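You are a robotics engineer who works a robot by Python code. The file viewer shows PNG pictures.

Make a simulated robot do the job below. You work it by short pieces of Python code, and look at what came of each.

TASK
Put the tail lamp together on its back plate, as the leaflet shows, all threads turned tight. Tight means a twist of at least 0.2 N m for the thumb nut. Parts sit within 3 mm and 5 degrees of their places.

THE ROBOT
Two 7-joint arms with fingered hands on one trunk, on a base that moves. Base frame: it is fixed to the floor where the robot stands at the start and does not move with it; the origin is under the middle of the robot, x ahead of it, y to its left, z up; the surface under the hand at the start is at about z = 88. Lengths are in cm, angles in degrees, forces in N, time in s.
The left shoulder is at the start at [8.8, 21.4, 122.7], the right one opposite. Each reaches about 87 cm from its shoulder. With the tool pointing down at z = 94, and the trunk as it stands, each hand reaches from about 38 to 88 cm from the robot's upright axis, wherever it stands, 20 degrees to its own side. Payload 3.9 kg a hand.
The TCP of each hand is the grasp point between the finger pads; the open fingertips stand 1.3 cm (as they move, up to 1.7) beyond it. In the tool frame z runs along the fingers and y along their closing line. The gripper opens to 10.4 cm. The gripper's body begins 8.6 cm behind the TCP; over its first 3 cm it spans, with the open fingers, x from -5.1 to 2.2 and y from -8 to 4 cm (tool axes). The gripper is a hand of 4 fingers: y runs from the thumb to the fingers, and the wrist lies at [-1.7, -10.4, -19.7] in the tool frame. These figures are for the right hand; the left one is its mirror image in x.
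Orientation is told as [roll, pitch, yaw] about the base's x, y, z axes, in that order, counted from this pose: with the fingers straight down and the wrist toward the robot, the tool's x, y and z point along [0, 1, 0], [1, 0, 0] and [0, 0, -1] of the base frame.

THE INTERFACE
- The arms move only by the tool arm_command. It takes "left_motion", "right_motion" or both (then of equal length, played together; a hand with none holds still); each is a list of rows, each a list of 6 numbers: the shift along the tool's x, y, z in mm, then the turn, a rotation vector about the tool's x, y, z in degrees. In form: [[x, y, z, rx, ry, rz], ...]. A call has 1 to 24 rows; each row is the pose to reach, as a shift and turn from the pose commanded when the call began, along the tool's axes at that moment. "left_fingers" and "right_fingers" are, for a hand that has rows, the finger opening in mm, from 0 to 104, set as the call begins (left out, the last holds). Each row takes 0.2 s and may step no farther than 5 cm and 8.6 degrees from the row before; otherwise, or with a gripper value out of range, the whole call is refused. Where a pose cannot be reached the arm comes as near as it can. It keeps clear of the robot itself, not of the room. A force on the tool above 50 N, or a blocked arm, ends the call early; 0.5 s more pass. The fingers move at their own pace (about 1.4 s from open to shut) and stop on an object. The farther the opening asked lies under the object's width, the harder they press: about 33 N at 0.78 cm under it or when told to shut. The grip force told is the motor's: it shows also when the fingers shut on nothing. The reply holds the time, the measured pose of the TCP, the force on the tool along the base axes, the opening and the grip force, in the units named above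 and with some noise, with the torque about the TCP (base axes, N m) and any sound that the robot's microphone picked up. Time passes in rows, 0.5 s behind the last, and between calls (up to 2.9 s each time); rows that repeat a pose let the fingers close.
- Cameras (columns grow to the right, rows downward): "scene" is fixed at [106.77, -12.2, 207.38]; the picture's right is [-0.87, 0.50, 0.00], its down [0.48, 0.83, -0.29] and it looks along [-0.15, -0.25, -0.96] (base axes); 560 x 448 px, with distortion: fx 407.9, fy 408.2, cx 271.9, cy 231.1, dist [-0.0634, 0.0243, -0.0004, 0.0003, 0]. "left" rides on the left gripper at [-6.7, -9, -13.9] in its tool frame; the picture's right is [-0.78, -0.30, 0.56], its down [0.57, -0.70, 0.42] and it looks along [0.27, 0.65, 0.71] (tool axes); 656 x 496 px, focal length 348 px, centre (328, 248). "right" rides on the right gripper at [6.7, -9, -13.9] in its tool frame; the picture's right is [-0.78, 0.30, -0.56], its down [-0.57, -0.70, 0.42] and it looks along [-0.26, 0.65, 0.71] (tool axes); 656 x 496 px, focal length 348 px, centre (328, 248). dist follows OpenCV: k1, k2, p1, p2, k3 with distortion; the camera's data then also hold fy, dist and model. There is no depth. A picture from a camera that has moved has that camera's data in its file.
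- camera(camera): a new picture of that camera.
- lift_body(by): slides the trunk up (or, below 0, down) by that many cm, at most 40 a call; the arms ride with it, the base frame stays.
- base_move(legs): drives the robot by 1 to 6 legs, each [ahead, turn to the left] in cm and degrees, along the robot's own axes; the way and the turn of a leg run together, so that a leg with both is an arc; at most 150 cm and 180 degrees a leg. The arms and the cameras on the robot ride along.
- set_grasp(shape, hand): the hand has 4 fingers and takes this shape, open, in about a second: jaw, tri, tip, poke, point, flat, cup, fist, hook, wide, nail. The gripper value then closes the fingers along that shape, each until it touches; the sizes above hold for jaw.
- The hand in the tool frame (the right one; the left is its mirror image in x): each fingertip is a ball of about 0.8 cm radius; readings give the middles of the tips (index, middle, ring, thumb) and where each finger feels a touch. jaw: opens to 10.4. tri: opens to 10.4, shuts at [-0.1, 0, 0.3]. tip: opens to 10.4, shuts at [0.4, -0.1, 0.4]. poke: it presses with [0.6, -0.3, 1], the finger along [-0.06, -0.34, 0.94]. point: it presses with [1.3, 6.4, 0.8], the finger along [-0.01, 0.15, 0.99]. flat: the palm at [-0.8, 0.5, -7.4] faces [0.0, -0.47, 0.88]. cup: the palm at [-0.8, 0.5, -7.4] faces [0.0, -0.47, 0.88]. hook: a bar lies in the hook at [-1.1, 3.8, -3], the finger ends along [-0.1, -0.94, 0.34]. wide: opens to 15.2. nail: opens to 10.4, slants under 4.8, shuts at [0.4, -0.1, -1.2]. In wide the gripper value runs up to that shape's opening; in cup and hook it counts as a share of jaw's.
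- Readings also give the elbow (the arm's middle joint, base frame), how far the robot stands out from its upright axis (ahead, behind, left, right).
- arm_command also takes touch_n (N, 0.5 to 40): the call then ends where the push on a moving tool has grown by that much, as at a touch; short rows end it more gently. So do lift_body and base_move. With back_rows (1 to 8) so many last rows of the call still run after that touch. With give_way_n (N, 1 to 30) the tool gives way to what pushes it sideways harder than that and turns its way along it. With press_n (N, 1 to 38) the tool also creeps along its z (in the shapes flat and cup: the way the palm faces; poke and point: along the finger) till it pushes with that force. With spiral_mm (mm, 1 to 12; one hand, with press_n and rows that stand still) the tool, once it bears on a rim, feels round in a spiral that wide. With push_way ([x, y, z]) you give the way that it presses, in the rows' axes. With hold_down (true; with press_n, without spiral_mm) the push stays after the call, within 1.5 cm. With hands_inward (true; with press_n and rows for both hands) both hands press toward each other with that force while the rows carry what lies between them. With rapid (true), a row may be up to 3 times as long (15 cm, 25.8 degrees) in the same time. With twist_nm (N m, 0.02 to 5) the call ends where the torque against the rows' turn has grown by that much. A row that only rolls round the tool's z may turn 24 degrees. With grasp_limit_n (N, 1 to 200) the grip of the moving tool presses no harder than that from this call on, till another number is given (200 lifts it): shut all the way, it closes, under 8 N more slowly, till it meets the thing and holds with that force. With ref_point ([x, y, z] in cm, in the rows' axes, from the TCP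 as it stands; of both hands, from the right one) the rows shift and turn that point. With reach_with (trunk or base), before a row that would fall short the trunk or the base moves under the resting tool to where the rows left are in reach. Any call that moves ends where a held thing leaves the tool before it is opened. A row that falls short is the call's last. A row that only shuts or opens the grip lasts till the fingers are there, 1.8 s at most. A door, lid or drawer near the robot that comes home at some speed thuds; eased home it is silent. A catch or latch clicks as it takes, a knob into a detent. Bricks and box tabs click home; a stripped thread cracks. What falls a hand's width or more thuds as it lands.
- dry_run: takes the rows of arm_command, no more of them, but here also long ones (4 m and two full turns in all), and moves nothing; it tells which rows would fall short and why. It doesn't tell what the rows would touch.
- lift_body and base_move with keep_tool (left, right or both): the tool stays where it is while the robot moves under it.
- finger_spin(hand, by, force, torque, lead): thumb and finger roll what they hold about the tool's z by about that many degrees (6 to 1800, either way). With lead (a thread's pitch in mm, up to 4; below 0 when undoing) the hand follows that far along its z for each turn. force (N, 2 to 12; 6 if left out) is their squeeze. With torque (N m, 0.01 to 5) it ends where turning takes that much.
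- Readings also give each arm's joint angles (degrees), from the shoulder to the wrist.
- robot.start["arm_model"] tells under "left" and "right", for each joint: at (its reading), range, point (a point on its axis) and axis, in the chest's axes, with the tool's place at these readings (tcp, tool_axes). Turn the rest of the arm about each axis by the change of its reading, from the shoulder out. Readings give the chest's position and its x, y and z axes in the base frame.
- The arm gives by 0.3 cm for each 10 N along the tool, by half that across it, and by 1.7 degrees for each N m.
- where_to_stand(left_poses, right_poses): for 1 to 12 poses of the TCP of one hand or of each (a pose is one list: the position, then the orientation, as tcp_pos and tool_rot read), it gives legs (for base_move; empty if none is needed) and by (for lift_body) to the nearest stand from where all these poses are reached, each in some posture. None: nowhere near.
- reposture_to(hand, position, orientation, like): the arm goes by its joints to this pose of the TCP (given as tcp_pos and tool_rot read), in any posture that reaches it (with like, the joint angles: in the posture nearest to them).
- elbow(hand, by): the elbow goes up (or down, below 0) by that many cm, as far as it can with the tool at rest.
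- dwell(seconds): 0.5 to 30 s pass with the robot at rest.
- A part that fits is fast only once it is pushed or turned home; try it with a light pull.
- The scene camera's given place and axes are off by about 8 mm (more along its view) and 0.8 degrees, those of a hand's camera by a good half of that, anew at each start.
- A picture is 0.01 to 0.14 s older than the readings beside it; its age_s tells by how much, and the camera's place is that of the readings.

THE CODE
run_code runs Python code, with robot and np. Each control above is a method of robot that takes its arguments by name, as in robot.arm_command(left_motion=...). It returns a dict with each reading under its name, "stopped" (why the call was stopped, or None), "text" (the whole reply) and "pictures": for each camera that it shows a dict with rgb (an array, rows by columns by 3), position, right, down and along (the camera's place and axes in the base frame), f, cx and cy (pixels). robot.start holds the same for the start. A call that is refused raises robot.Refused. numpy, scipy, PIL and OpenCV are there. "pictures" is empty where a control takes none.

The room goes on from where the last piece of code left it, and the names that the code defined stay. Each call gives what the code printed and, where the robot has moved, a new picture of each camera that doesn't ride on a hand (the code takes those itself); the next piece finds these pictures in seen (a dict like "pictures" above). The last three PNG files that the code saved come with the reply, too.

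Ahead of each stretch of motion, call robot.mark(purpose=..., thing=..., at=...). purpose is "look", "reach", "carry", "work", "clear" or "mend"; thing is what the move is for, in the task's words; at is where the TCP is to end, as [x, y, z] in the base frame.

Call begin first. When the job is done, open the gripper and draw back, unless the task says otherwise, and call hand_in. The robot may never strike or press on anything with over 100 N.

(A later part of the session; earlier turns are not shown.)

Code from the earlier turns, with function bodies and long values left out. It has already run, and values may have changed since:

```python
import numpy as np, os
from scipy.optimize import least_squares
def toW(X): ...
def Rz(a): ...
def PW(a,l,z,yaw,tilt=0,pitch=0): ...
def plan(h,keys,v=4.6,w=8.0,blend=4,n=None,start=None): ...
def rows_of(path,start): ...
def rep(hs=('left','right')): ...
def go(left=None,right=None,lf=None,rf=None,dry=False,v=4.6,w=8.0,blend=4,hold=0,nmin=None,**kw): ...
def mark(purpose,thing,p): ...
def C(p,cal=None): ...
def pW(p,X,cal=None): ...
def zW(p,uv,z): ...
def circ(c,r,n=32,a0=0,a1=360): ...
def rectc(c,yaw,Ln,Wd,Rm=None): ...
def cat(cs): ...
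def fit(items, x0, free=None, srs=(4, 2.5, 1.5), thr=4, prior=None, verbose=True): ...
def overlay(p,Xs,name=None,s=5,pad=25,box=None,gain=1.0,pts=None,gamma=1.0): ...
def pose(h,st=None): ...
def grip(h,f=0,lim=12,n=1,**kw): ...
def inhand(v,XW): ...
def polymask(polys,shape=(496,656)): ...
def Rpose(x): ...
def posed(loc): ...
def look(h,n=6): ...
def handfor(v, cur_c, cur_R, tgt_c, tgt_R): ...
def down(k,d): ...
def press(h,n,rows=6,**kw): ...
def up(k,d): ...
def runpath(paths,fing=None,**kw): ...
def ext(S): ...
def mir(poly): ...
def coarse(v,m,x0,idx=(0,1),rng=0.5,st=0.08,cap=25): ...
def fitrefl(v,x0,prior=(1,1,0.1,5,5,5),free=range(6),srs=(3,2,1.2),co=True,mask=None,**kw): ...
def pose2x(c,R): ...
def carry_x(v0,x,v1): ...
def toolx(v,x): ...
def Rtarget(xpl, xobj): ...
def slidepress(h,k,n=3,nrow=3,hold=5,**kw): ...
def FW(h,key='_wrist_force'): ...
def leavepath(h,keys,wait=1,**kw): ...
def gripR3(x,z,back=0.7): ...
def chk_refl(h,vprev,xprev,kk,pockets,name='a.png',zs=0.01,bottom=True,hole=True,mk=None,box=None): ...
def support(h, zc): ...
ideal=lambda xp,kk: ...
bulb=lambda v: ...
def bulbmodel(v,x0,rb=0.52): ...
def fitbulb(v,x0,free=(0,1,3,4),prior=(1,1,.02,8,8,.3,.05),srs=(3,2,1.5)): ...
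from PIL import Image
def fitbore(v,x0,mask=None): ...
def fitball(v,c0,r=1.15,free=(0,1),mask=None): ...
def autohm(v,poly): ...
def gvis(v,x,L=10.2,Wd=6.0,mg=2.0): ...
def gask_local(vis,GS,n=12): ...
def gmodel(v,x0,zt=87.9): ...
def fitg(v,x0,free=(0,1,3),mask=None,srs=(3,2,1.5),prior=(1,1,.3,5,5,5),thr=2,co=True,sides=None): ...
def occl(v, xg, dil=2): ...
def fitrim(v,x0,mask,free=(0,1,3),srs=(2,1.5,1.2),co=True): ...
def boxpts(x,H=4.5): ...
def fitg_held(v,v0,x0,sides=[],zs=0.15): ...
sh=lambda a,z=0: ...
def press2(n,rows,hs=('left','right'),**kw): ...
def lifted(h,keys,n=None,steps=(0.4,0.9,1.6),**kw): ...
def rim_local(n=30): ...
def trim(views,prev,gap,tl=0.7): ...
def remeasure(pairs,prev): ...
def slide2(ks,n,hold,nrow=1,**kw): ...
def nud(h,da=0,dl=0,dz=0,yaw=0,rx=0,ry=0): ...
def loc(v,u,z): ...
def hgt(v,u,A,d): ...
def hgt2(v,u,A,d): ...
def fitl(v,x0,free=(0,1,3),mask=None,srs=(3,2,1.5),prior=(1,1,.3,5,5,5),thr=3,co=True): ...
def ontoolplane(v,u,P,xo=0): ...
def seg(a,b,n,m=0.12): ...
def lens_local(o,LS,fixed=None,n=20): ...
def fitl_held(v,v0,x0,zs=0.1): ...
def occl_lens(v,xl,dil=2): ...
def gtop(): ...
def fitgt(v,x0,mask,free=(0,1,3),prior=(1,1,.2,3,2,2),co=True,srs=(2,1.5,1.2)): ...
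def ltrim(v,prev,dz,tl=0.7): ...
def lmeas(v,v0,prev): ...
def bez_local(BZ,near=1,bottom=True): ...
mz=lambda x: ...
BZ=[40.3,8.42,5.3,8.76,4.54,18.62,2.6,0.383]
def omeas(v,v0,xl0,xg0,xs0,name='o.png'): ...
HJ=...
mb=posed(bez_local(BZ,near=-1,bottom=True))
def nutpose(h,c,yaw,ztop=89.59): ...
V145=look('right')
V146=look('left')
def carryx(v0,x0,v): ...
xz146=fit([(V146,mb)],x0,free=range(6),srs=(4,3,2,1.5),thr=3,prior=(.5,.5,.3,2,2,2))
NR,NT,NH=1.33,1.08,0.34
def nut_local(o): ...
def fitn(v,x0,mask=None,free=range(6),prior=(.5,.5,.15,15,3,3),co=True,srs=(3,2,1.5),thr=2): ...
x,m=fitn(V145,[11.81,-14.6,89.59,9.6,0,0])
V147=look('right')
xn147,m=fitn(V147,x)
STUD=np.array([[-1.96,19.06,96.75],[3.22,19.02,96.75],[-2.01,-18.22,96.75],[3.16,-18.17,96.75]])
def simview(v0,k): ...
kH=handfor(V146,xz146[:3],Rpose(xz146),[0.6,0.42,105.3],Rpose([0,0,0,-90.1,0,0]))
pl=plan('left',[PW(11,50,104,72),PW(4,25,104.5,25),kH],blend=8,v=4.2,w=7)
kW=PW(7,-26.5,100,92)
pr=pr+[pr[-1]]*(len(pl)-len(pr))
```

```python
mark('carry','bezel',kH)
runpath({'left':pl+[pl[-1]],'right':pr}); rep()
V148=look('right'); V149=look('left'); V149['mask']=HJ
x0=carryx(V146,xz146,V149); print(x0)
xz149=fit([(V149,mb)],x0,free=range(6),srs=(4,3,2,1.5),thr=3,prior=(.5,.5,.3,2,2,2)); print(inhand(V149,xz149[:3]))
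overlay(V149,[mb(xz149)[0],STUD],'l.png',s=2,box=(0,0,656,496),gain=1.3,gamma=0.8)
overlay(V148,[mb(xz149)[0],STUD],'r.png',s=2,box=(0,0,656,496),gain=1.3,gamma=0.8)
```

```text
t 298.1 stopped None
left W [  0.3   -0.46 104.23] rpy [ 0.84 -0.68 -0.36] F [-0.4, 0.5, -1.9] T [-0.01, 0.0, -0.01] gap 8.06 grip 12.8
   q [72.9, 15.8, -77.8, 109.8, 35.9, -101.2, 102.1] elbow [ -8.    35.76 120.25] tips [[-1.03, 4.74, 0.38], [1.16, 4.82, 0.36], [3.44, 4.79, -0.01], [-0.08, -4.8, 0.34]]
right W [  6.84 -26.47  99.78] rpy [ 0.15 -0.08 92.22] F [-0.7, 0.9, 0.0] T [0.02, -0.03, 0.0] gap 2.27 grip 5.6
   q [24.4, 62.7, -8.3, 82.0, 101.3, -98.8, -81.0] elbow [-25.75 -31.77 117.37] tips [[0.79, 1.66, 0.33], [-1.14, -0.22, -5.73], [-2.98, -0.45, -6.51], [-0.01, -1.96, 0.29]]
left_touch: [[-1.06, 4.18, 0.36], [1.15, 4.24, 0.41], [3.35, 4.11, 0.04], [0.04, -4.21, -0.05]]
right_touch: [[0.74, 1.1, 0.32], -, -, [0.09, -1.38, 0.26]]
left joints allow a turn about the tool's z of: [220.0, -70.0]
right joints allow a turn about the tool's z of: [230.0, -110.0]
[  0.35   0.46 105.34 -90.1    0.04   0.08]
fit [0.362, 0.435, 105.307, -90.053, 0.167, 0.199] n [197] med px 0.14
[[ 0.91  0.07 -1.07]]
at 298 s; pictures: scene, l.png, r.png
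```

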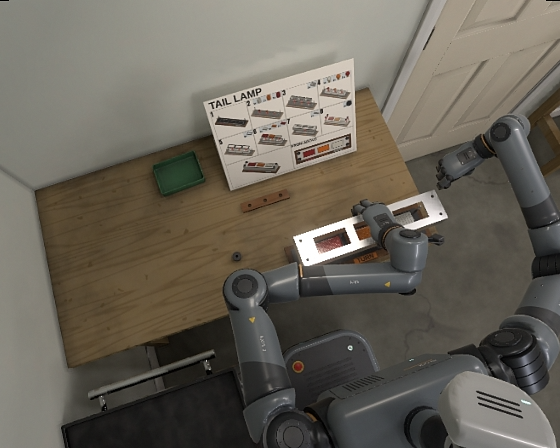

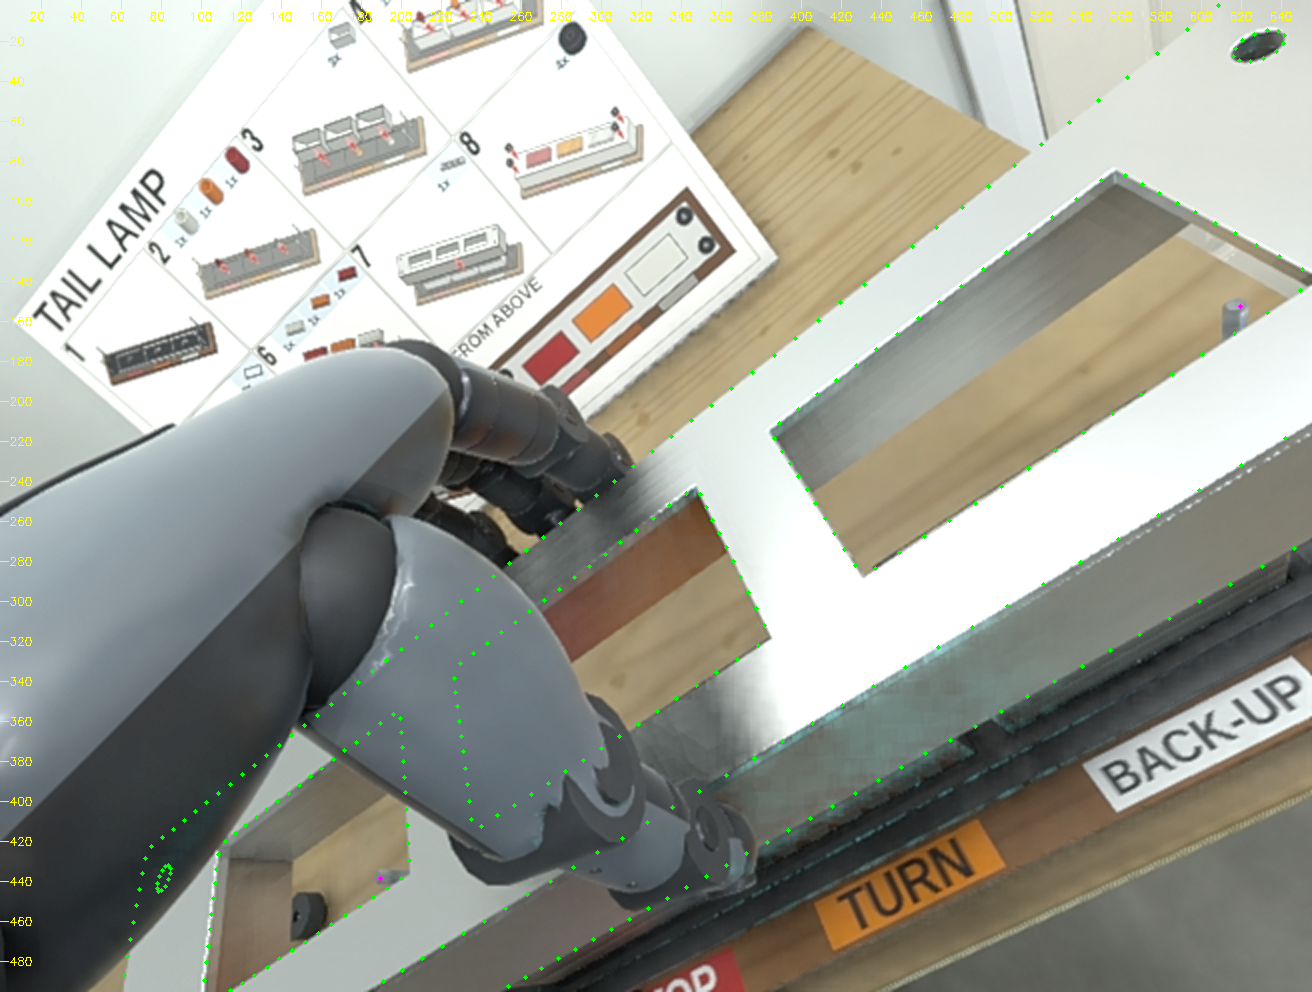

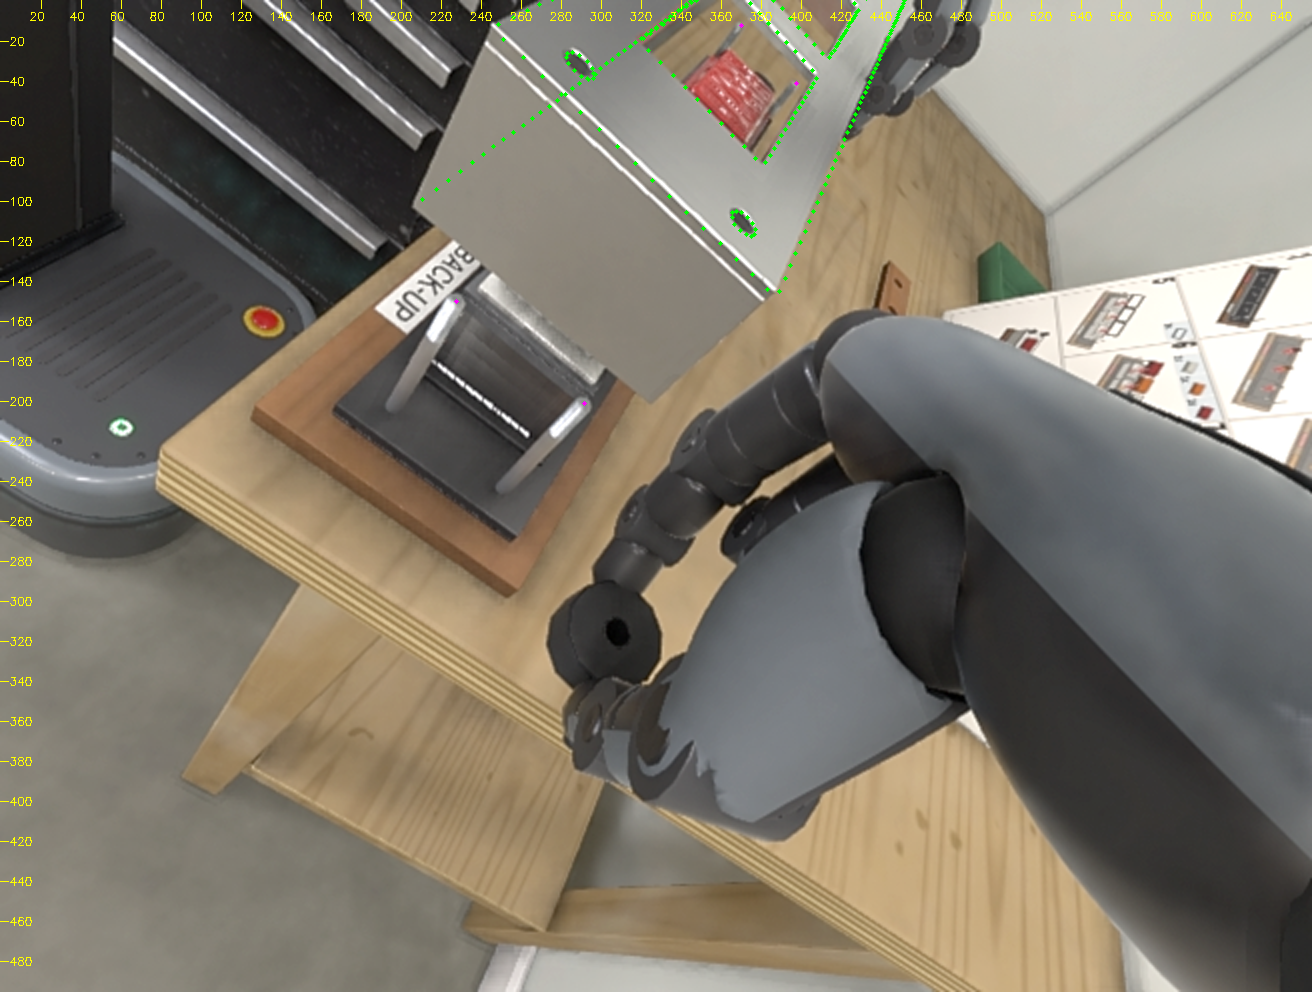

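```python
V148=look('right',10); V149b=look('left',10); V149b['mask']=HJ
def tiles(items,name,half=14,s=14,gain=1.2,gamma=0.9,ncol=3):
    ims=[]
    for v,Xs,c in items:
        u=pW(v,np.array([c]))[0].round().astype(int); u[1]=max(u[1],half); u[0]=min(u[0],656-half); u[1]=min(u[1],496-half)
        ims.append(overlay(v,Xs,None,s=s,box=(u[0]-half,u[1]-half,u[0]+half,u[1]+half),gain=gain,gamma=gamma)); print((u-half).tolist(),end=' ')
    while len(ims)%ncol: ims.append(ims[0]*0)
    Image.fromarray(np.vstack([np.hstack(ims[i:i+ncol]) for i in range(0,len(ims),ncol)])).save(name)
def studc(S): return [np.vstack([circ(c,0.2,12)[0] for c in S]),np.vstack([circ(np.array(c)-[0,0,0.1],0.3,16)[0] for c in S])]
tiles([(V148,studc(STUD),c) for c in STUD]+[(V149b,studc(STUD),c) for c in STUD[[1,3]]],'o.png')
```

```text
[356, 0] [384, 27] [214, 136] [278, 187] [176, 425] [606, 139]
at 298 s; pictures: o.png
```

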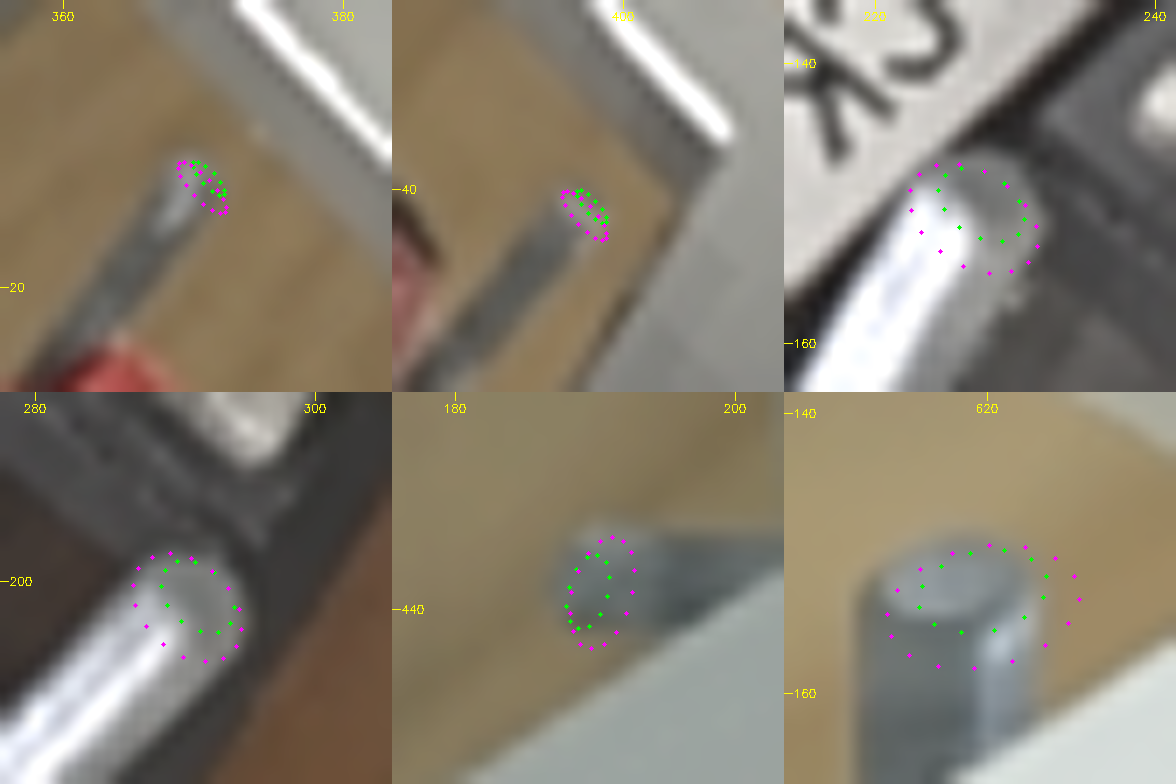

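```python
PXR=[(369.8,12.2),(397.2,41.3),(227.8,149.3),(291.9,200.5)]
loc4=np.array([[-2.6,18.62,0],[2.6,18.62,0],[-2.6,-18.62,0],[2.6,-18.62,0]])
def f(x): return np.r_[(pW(V148,loc4@Rz(x[3]).T+x[:3])-np.array(PXR)).ravel(),(x[2]-96.8)/0.1*0.3]
s_=least_squares(f,[0.6,0.4,96.8,0]); print('studs, right cam',s_.x.round(3),s_.fun.round(2)); SR=s_.x
print('left cam',[zW(V149b,p,z).round(2).tolist() for z in (96.75,96.85) for p in ((189.3,437.7),(617.7,152.2))])
def bez_localR(BZ):
    L,Wd,H,wl,ww,hx,hy,hr=BZ; cs=[]
    k=rectc([0,0,0],0,L,Wd); cs+=[seg(k[i],k[(i+1)%4],80 if i%2==0 else 24,0.3) for i in range(4)]
    for c in (-11,0,11):
        k=rectc([c,0,0],0,wl,ww); cs+=[seg(k[i],k[(i+1)%4],16 if i%2==0 else 10,0.3) for i in range(4)]
    for sx in (-1,1):
        for sy in (-1,1): cs.append(circ([sx*hx,sy*hy,0],hr,16))
    cs.append(seg([L/2,-Wd/2,-H],[L/2,Wd/2,-H],24,0.3))
    for sy in (-1,1): cs.append(seg([L/2,sy*Wd/2,-H],[L/2,sy*Wd/2,0],12,0.4))
    return cat(cs)
mbR=posed(bez_localR(BZ))
xr=fit([(V148,mbR)],xz149,free=range(6),srs=(2,1.5,1.2),thr=3,prior=(.3,.3,.1,1,.5,.5))
overlay(V148,[mbR(xr)[0]],'r.png',s=5,box=(195,0,465,215),gain=1.1,gamma=0.9)
```

```text
studs, right cam [ 0.56  0.56 96.67 -0.02] [ 0.07 -0.07  0.12 -0.18  0.21 -0.07 -0.28  0.17 -0.38]
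left cam [[3.32, 19.04, 96.75], [3.26, -18.14, 96.75], [3.26, 18.91, 96.85], [3.21, -18.09, 96.85]]
fit [0.259, 0.522, 105.221, -89.99, -0.035, 0.053] n [231] med px 0.26
at 298 s; pictures: r.png
```

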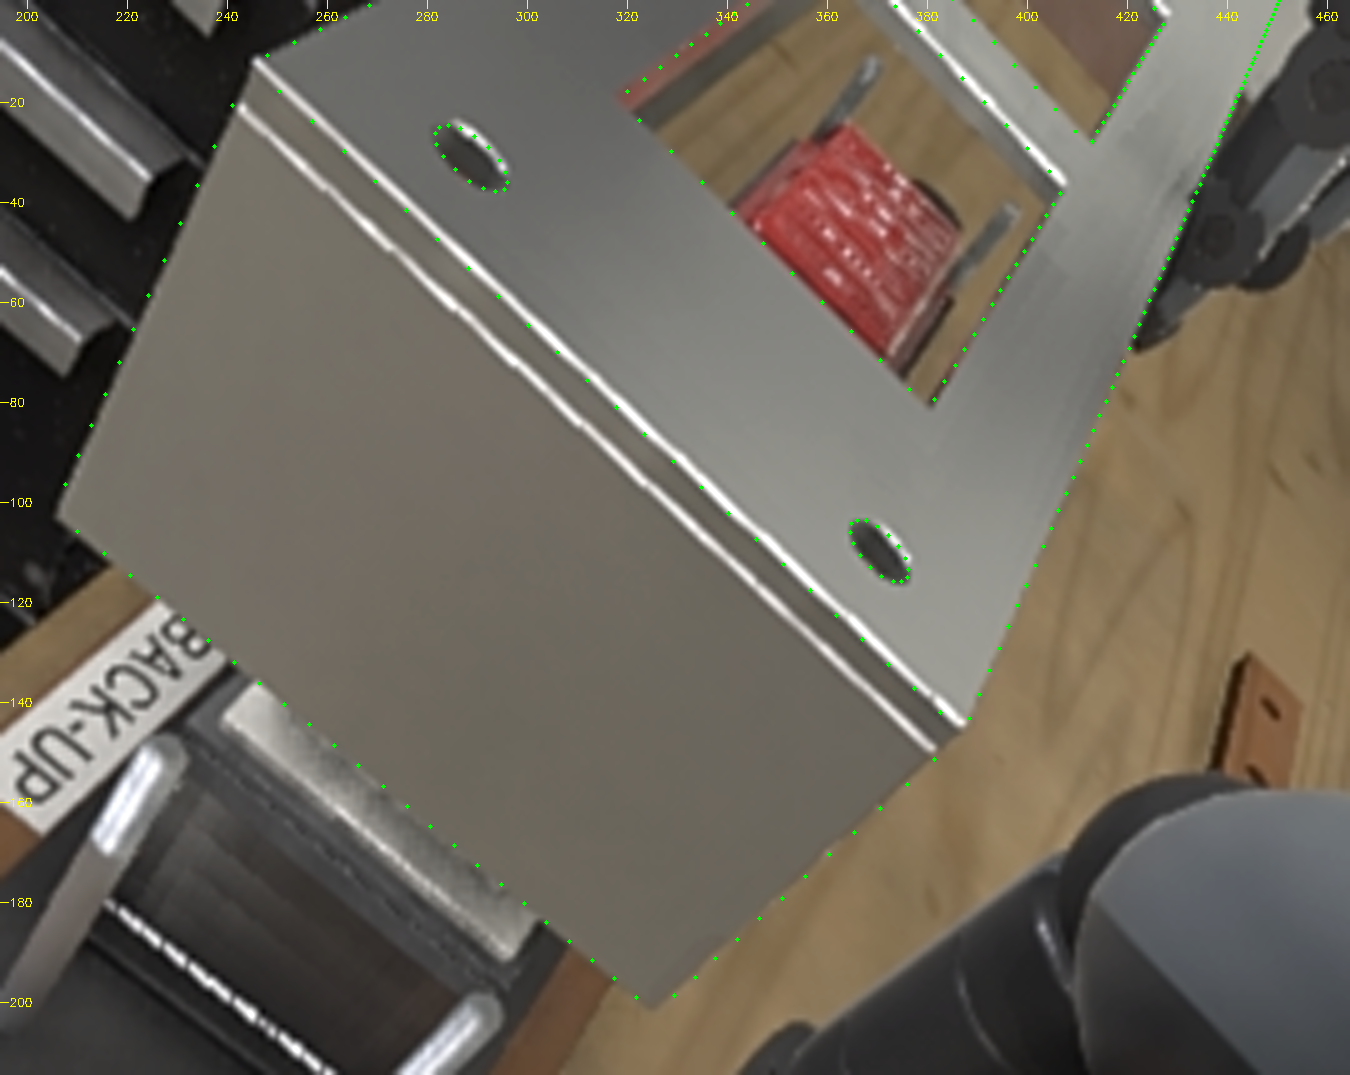

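```python
k=handfor(V149,xz149[:3],Rpose(xz149),[0.66,0.45,97.75],Rpose([0,0,0,-90.08,0,0]))
mark('carry','bezel',k)
go(left=[up(k,4.5),k],v=1.6,blend=2,hold=1); rep('left')
def bmeas(v0,x0,name=True):
    vr=look('right',8); vl=look('left',8); vl['mask']=HJ
    xp=carryx(v0,x0,vl)
    xl_=fit([(vl,mb)],xp,free=range(6),srs=(2.5,2,1.5),thr=3,prior=(.3,.3,.1,1,1,1)); print('in hand',inhand(vl,xl_[:3]))
    vr['mask']=MRB|MRH
    xr_=fit([(vr,mbR)],xl_+np.array([-0.08,0.08,-0.08,0,0,0]),free=range(6),srs=(2,1.5,1.2),thr=3,prior=(.3,.3,.1,1,.5,.5))
    return vr,vl,xr_,xl_
MRH=polymask([[(268,310),(295,280),(305,245),(345,203),(403,168),(430,152),(480,158),(656,230),(656,496),(480,496),(400,425),(285,390)]])
MRB=np.zeros((496,656),bool)
V150,V151,xr150,xz151=bmeas(V149,xz149)
print('right cam pose change',toW(V150['tcp'][0])-toW(V148['tcp'][0]))
SRs=loc4@Rz(SR[3]).T+SR[:3]
overlay(V150,[mbR(xr150)[0],studc(SRs)[1]],'r.png',s=4,box=(150,0,480,290),gain=1.1,gamma=0.9)
overlay(V151,[mb(xz151)[0],studc(STUD)[1]],'l.png',s=2,box=(0,0,656,496),gain=1.1,gamma=0.9)
```

```text
t 300.2 stopped None
left W [ 0.55 -0.64 96.82] rpy [ 0.81 -0.72 -0.3 ] F [-0.1, 0.1, -3.2] T [-0.01, 0.05, -0.01] gap 8.06 grip 12.6
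   q [69.1, 14.6, -86.2, 104.7, 30.2, -93.8, 105.4] elbow [ -9.19  35.88 118.22] tips [[-1.03, 4.74, 0.38], [1.16, 4.82, 0.36], [3.44, 4.79, -0.01], [-0.08, -4.8, 0.34]]
left_touch: [[-1.06, 4.16, 0.44], [1.09, 4.27, 0.38], [3.37, 4.13, -0.08], [0.06, -4.19, -0.09]]
right_touch: [[0.82, 1.07, 0.45], -, -, [0.18, -1.31, 0.28]]
left joints allow a turn about the tool's z of: [200.0, -80.0]
fit [0.616, 0.255, 97.892, -89.985, -0.055, 0.274] n [200] med px 0.16
in hand [[ 0.91  0.07 -1.06]]
fit [0.411, 0.444, 97.793, -89.933, -0.178, 0.287] n [422] med px 0.31
right cam pose change [-0.   -0.02  0.01]
at 300 s; pictures: scene, r.png, l.png
```

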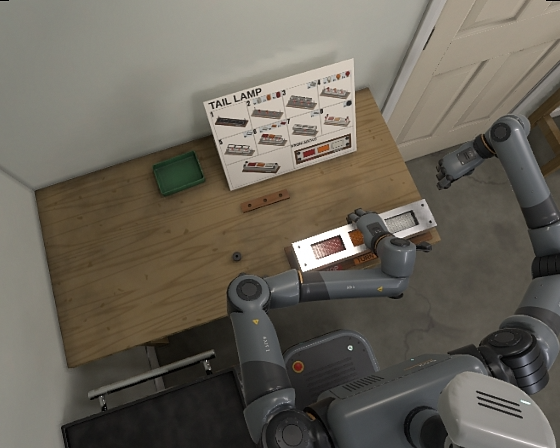

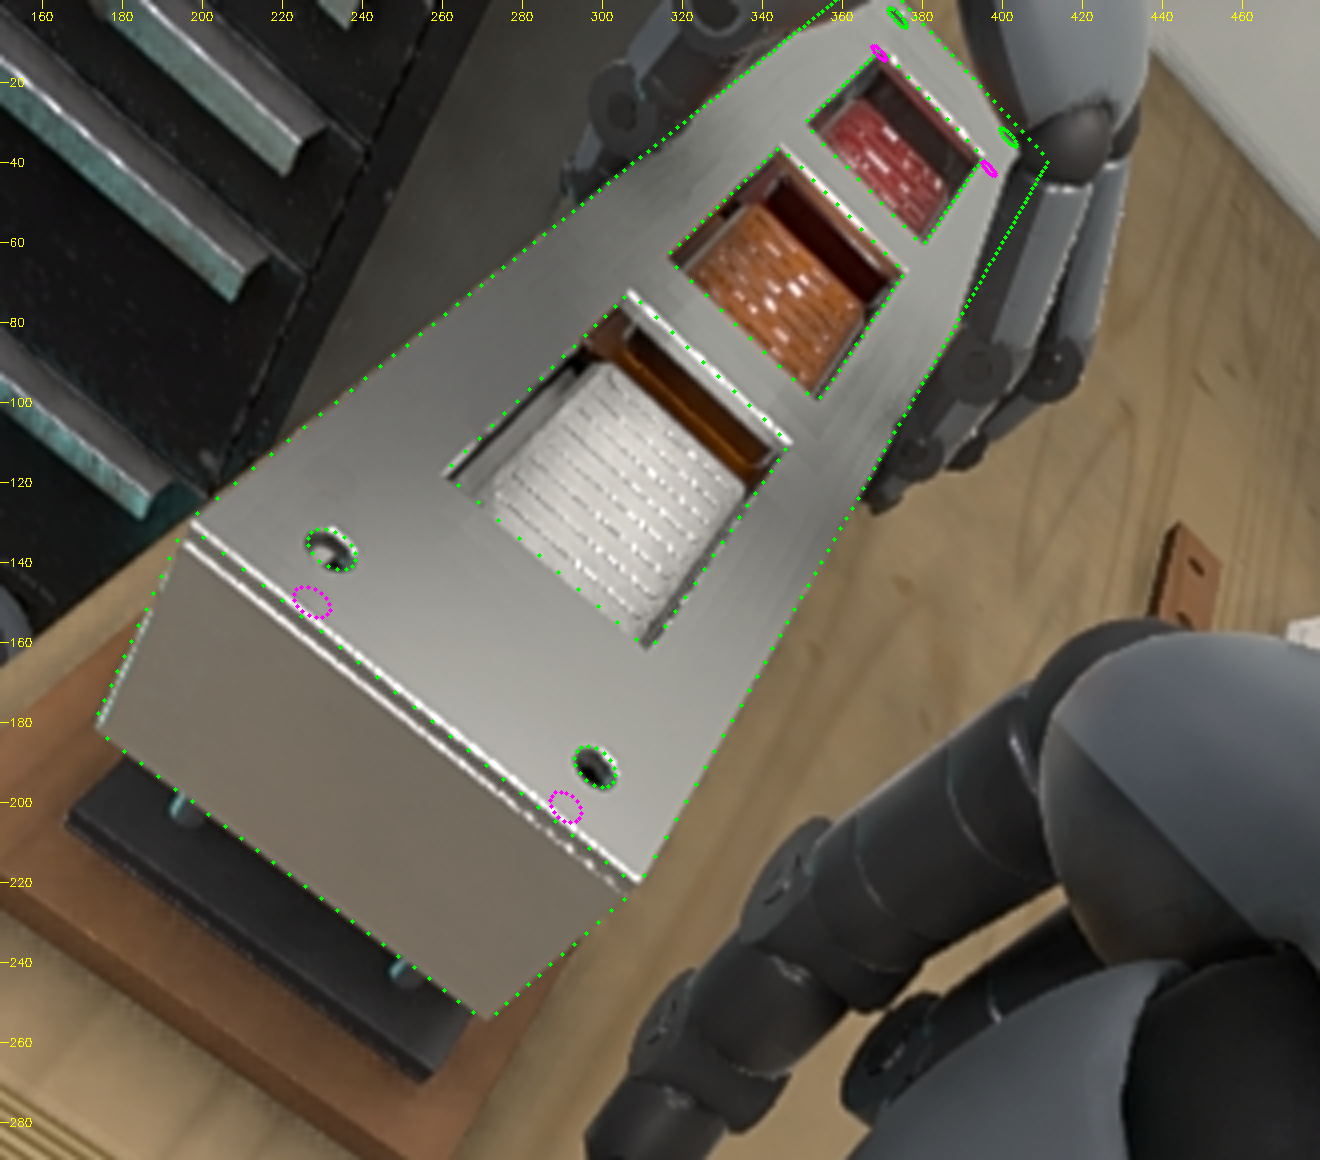

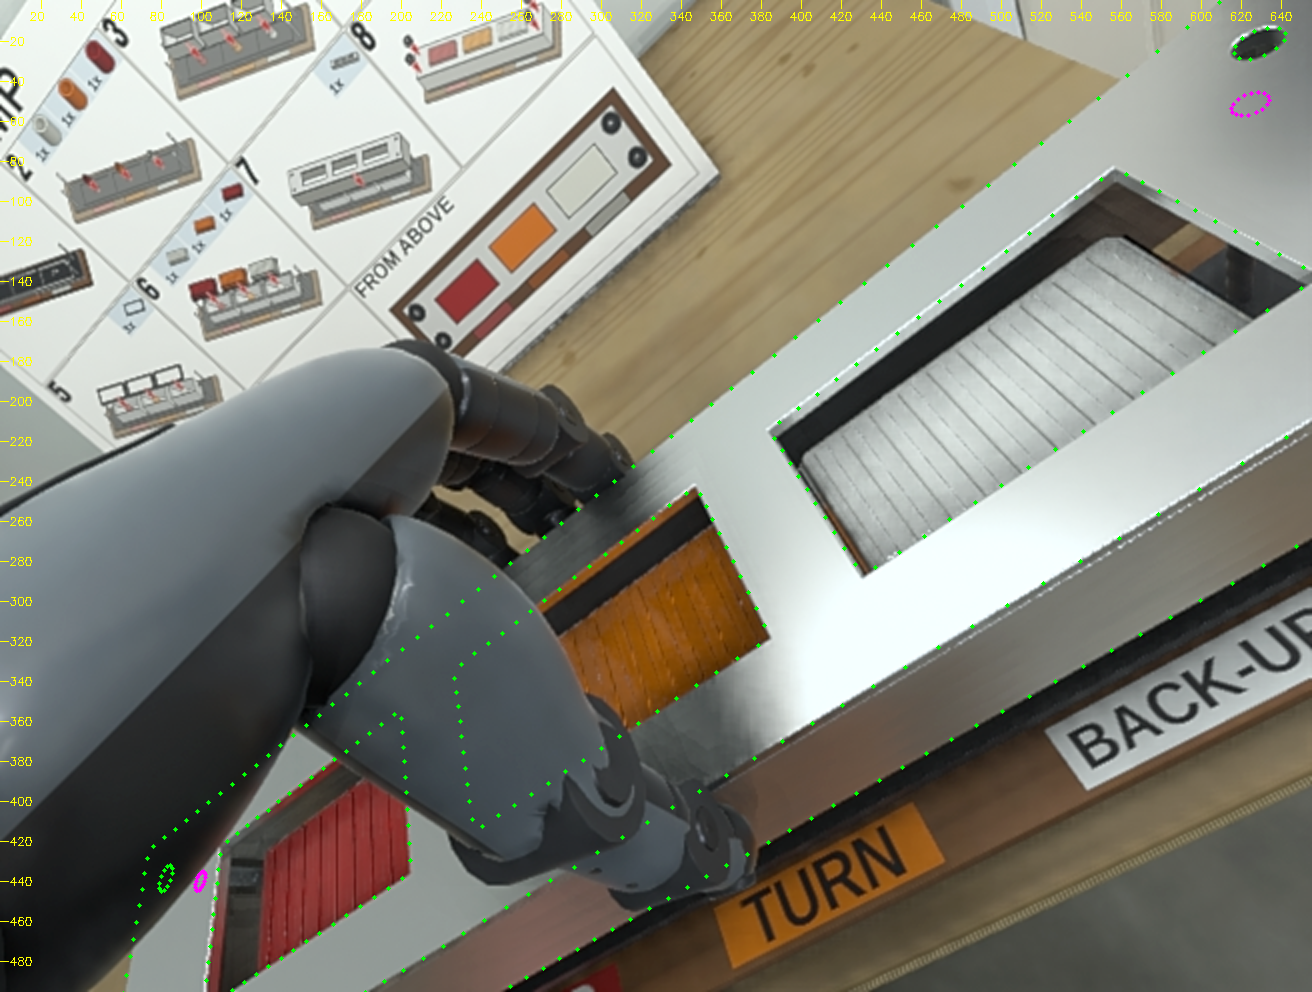

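```python
MRB=polymask([[(385,0),(440,0),(440,100),(400,125),(362,135),(365,110),(385,80),(394,62),(401,38)],[(285,55),(295,10),(315,0),(350,0),(330,22),(300,50)]])
k=nud('left',0.12,0.15,-0.45,yaw=-0.1,ry=-0.15)
mark('carry','bezel',k)
go(left=[k],nmin=2,hold=1); rep('left')
V152,V153,xr152,xz153=bmeas(V151,xz151)
overlay(V152,[mbR(xr152)[0],studc(SRs)[1]],'r.png',s=4,box=(150,0,480,290),gain=1.1,gamma=0.9)
sh=np.vstack([seg(STUD[3]-[0,0,4],STUD[3],20)[0]])
overlay(V153,[mb(xz153)[0],studc(STUD)[1],sh],'l.png',s=6,box=(530,0,656,180),gain=1.3,gamma=0.7)
```

```text
t 301.3 stopped None
left W [ 0.67 -0.3  96.29] rpy [ 0.49 -1.15 -0.23] F [-0.1, 0.0, -2.1] T [0.01, 0.02, -0.01] gap 8.06 grip 12.4
   q [68.7, 14.8, -86.8, 104.4, 29.2, -93.0, 105.6] elbow [ -9.04  35.79 118.09] tips [[-1.03, 4.74, 0.38], [1.16, 4.82, 0.36], [3.39, 4.79, 0.08], [-0.08, -4.8, 0.34]]
left_touch: [[-1.03, 4.2, 0.35], [1.1, 4.18, 0.42], [3.44, 4.24, 0.08], [-0.01, -4.19, -0.09]]
right_touch: [[0.79, 1.14, 0.38], -, -, [0.25, -1.32, 0.3]]
left joints allow a turn about the tool's z of: [90.0, -80.0]
fit [0.731, 0.618, 97.34, -89.943, -1.296, -0.084] n [200] med px 0.18
in hand [[ 0.93  0.08 -1.04]]
fit [0.604, 0.654, 97.225, -89.913, -1.12, -0.155] n [395] med px 0.30
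at 301 s; pictures: scene, r.png, l.png
```

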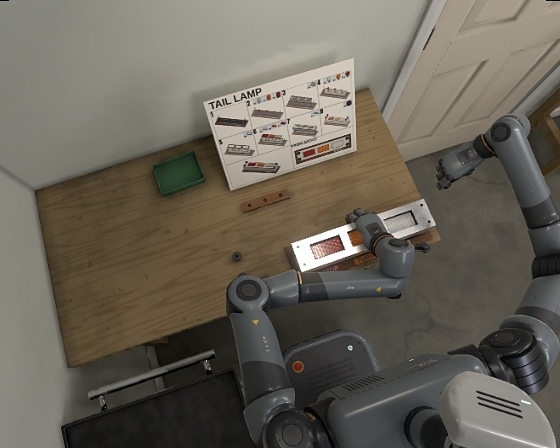

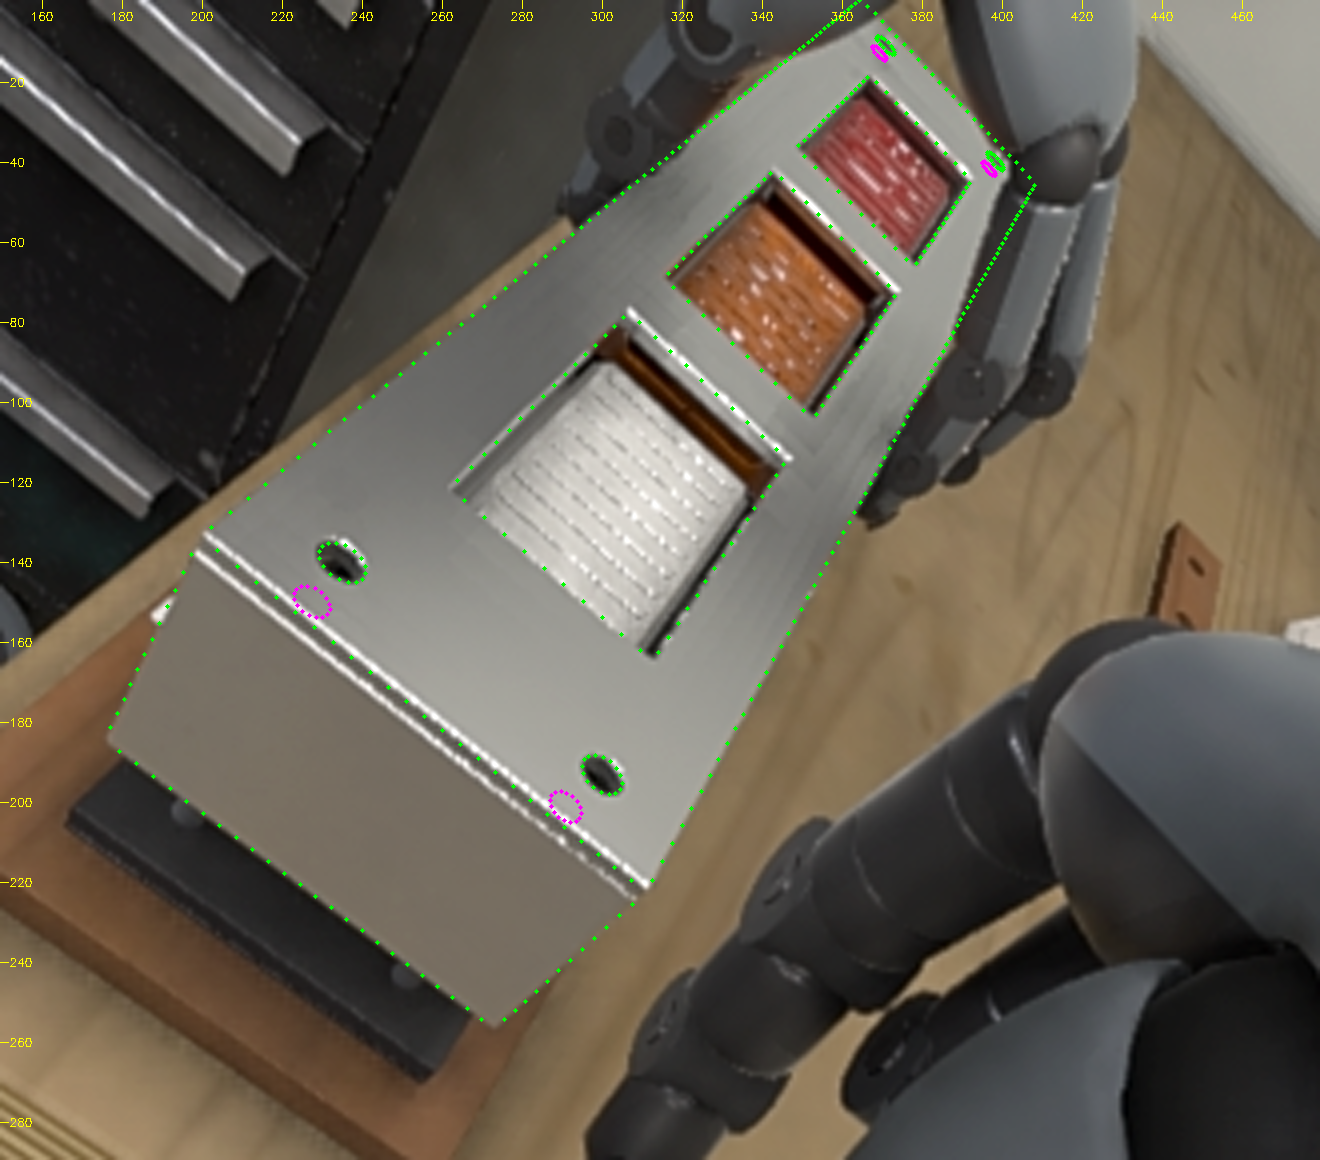

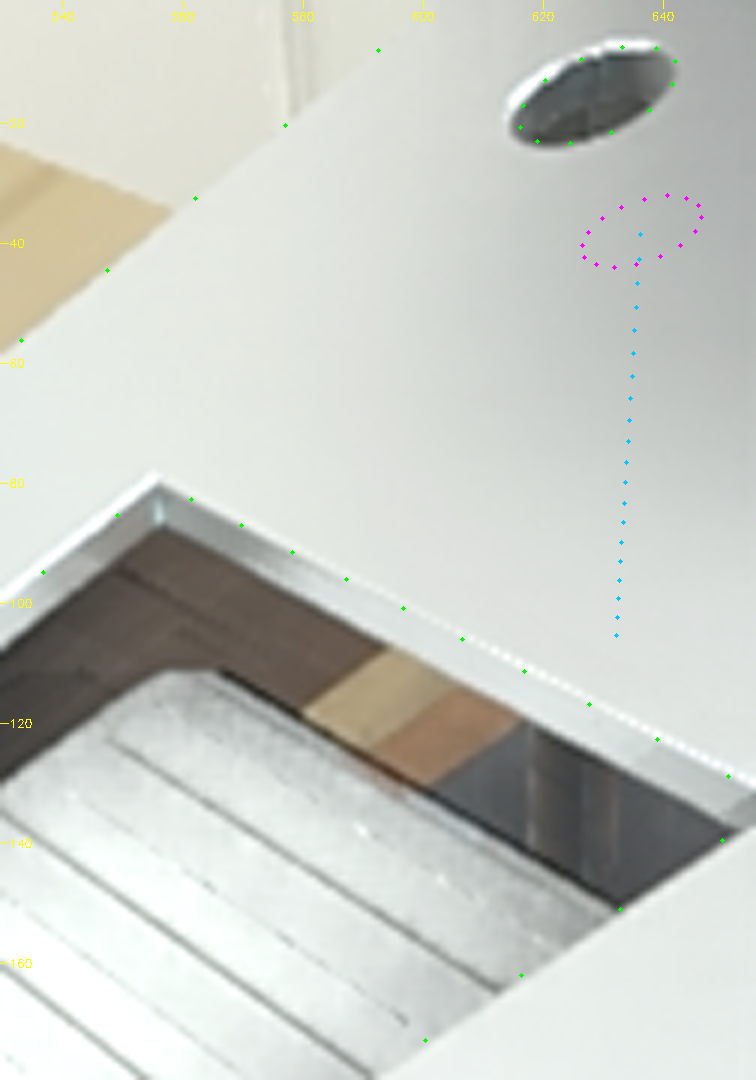

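```python
k=nud('left',-0.05,-0.12,-0.45,yaw=-0.08,rx=0.6)
mark('carry','bezel',down(k,1.5))
slide2({'left':k},3,8,nrow=2); rep('left')
V154,V155,xr154,xz155=bmeas(V153,xz153)
overlay(V154,[mbR(xr154)[0],studc(SRs)[1]],'r.png',s=4,box=(150,0,480,290),gain=1.1,gamma=0.9)
overlay(V155,[mb(xz155)[0],studc(STUD)[1]],'l.png',s=2,box=(0,0,656,496),gain=1.1,gamma=0.9)
```

```text
t 303.8 stopped None
left W [ 0.5  -0.46 94.54] rpy [ 1.23 -0.69 -0.83] F [0.3, -0.3, -2.2] T [0.04, 0.01, 0.08] gap 8.07 grip 12.6
   q [67.9, 13.9, -88.2, 102.6, 28.4, -91.8, 105.5] elbow [ -9.39  35.82 117.42] tips [[-1.03, 4.74, 0.38], [1.16, 4.82, 0.36], [3.39, 4.79, 0.08], [-0.08, -4.8, 0.34]]
left_mean force: [0.11, -0.27, -2.52]
left_touch: [[-1.1, 4.19, 0.38], [1.11, 4.24, 0.39], [3.45, 4.17, 0.11], [-0.03, -4.18, -0.11]]
right_mean force: [-0.13, 0.0, -0.36]
right_touch: [[0.83, 1.09, 0.37], -, -, [0.11, -1.35, 0.17]]
left joints allow a turn about the tool's z of: [80.0, -80.0]
fit [0.572, 0.444, 95.598, -90.379, -0.423, 0.369] n [179] med px 0.22
in hand [[ 0.93  0.07 -1.03]]
fit [0.52, 0.545, 95.61, -90.119, -0.547, 0.317] n [394] med px 0.29
at 304 s; pictures: scene, r.png, l.png
```

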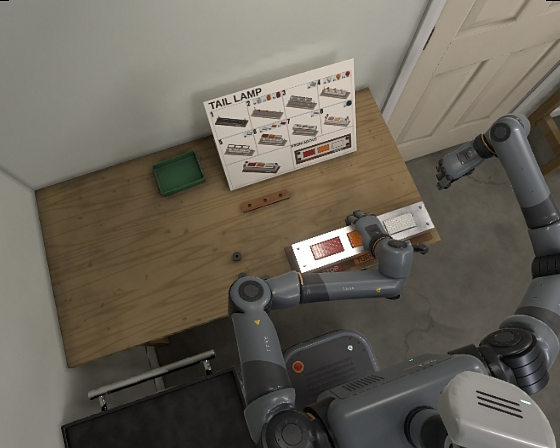

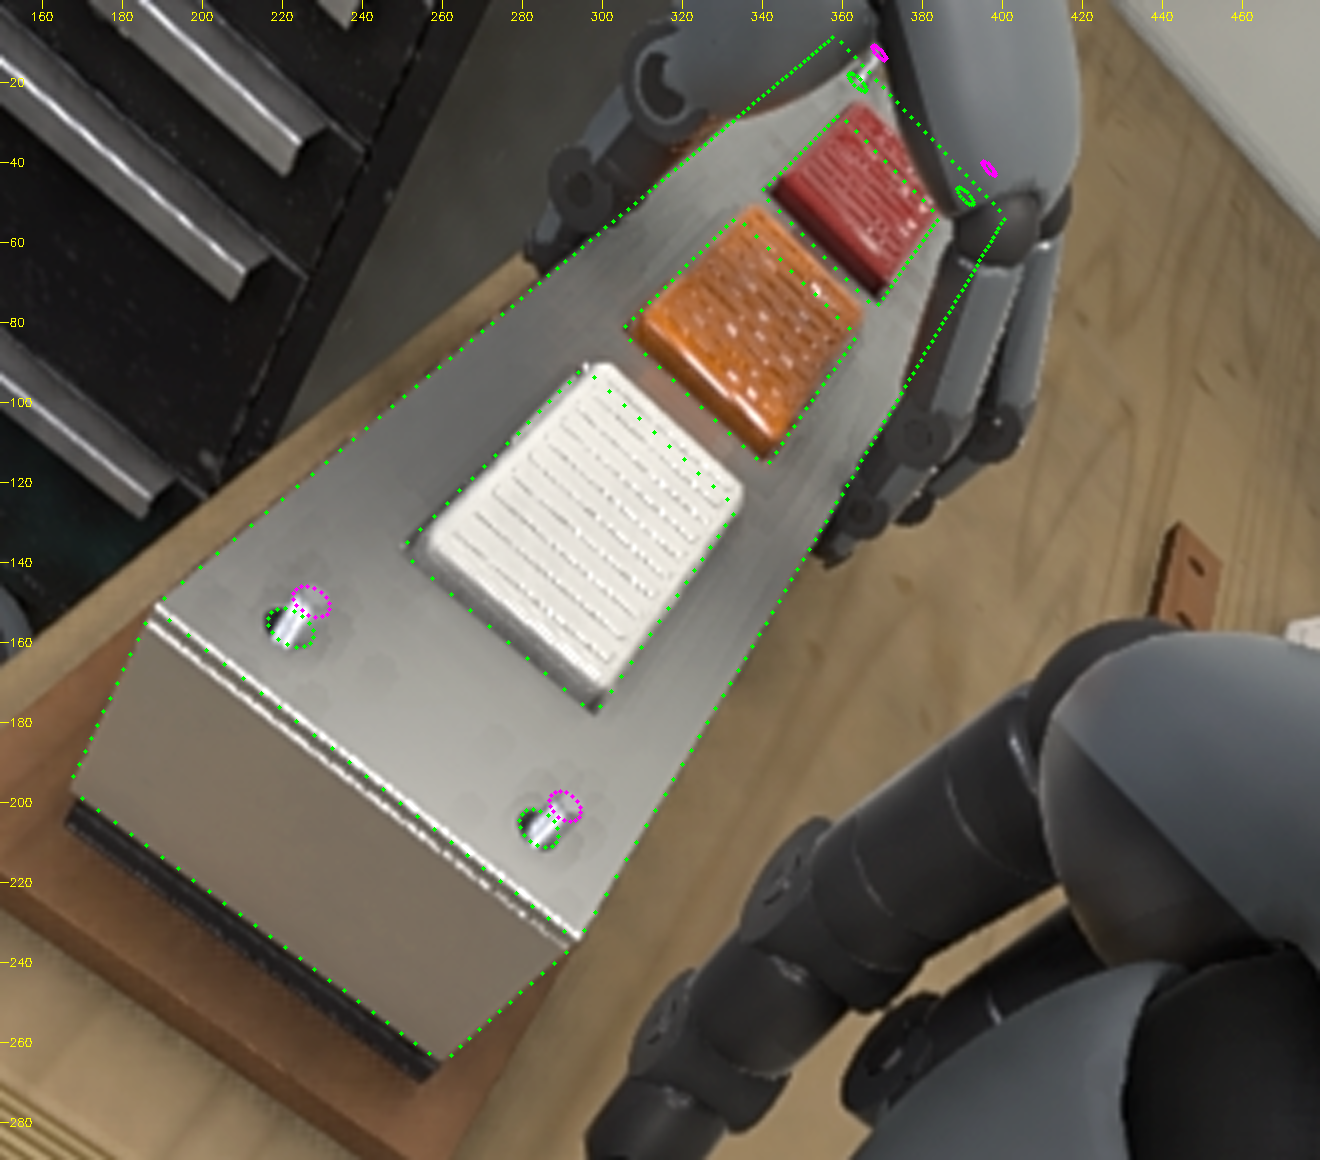

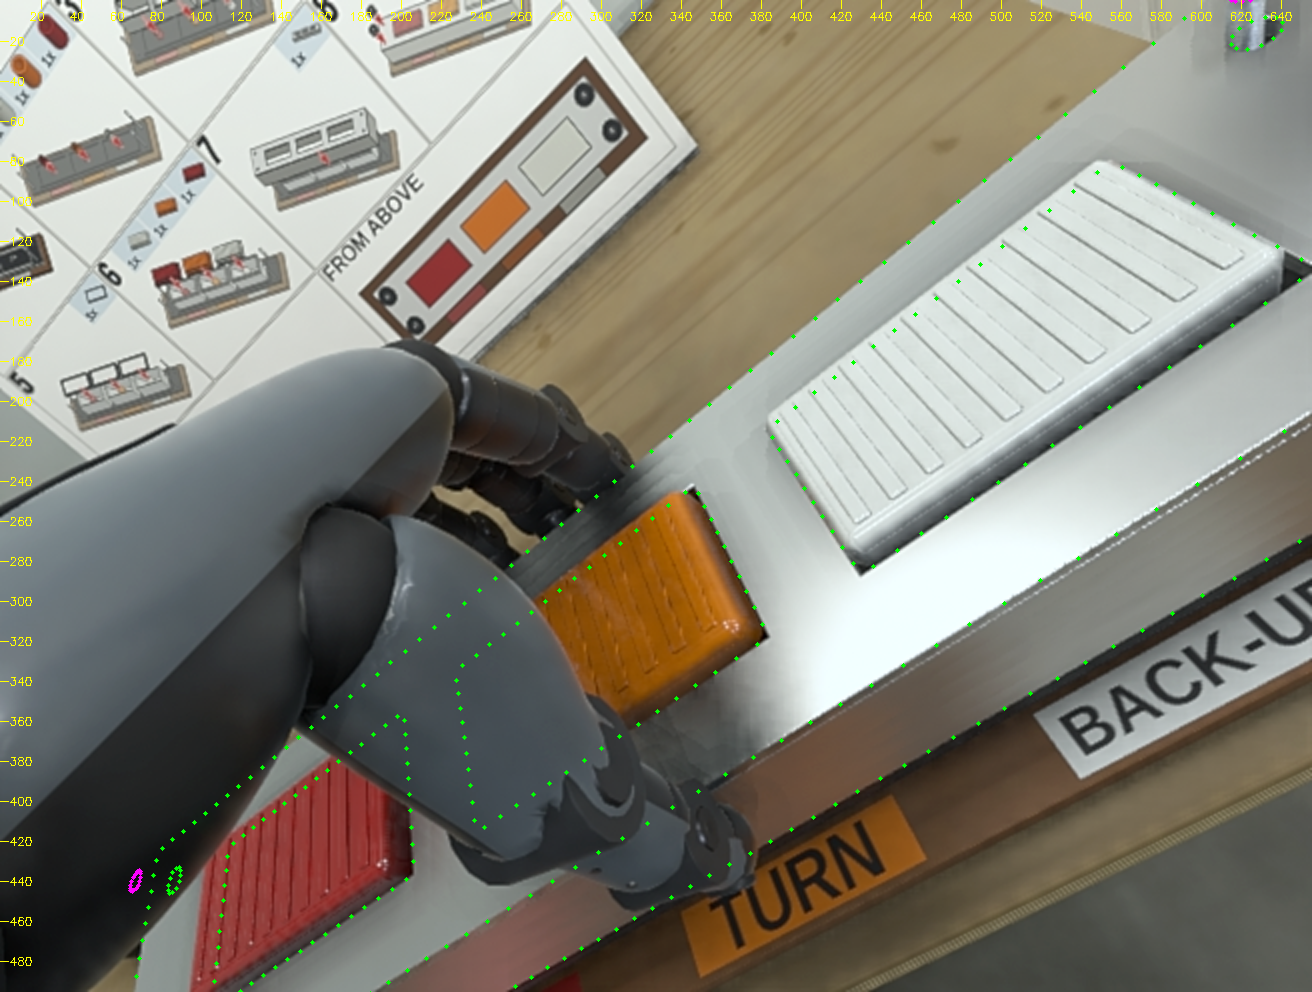

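```python
mark('work','bezel',down(pose('left'),0.3))
press('left',6,rows=6); rep('left')
V156,V157,xr156,xz157=bmeas(V155,xz155)
overlay(V156,[mbR(xr156)[0],studc(SRs)[1]],'r.png',s=4,box=(150,0,480,290),gain=1.1,gamma=0.9)
```

```text
t 305.5 stopped None
left W [ 0.58 -0.58 94.39] rpy [ 1.14 -0.96 -0.87] F [-0.6, 0.4, 4.4] T [0.07, -0.03, 0.01] gap 8.06 grip 13.0
   q [67.6, 13.9, -88.5, 102.2, 27.9, -91.4, 105.5] elbow [ -9.53  35.9  116.99] tips [[-1.03, 4.74, 0.38], [1.16, 4.82, 0.36], [3.39, 4.79, 0.08], [-0.08, -4.8, 0.34]]
left_mean force: [-0.25, -0.12, 1.86]
left_touch: [[-1.16, 4.15, 0.42], [1.15, 4.16, 0.4], [3.44, 4.19, 0.01], [0.02, -4.22, -0.08]]
right_mean force: [0.12, -0.21, -0.08]
right_touch: [[0.67, 1.15, 0.45], -, -, [0.04, -1.35, 0.19]]
left joints allow a turn about the tool's z of: [80.0, -80.0]
fit [0.713, 0.337, 95.354, -90.809, -0.65, 0.392] n [175] med px 0.37
in hand [[ 0.94  0.14 -0.95]]
fit [0.719, 0.208, 95.461, -90.491, -0.602, 0.297] n [373] med px 0.30
at 305 s; pictures: scene, r.png
```

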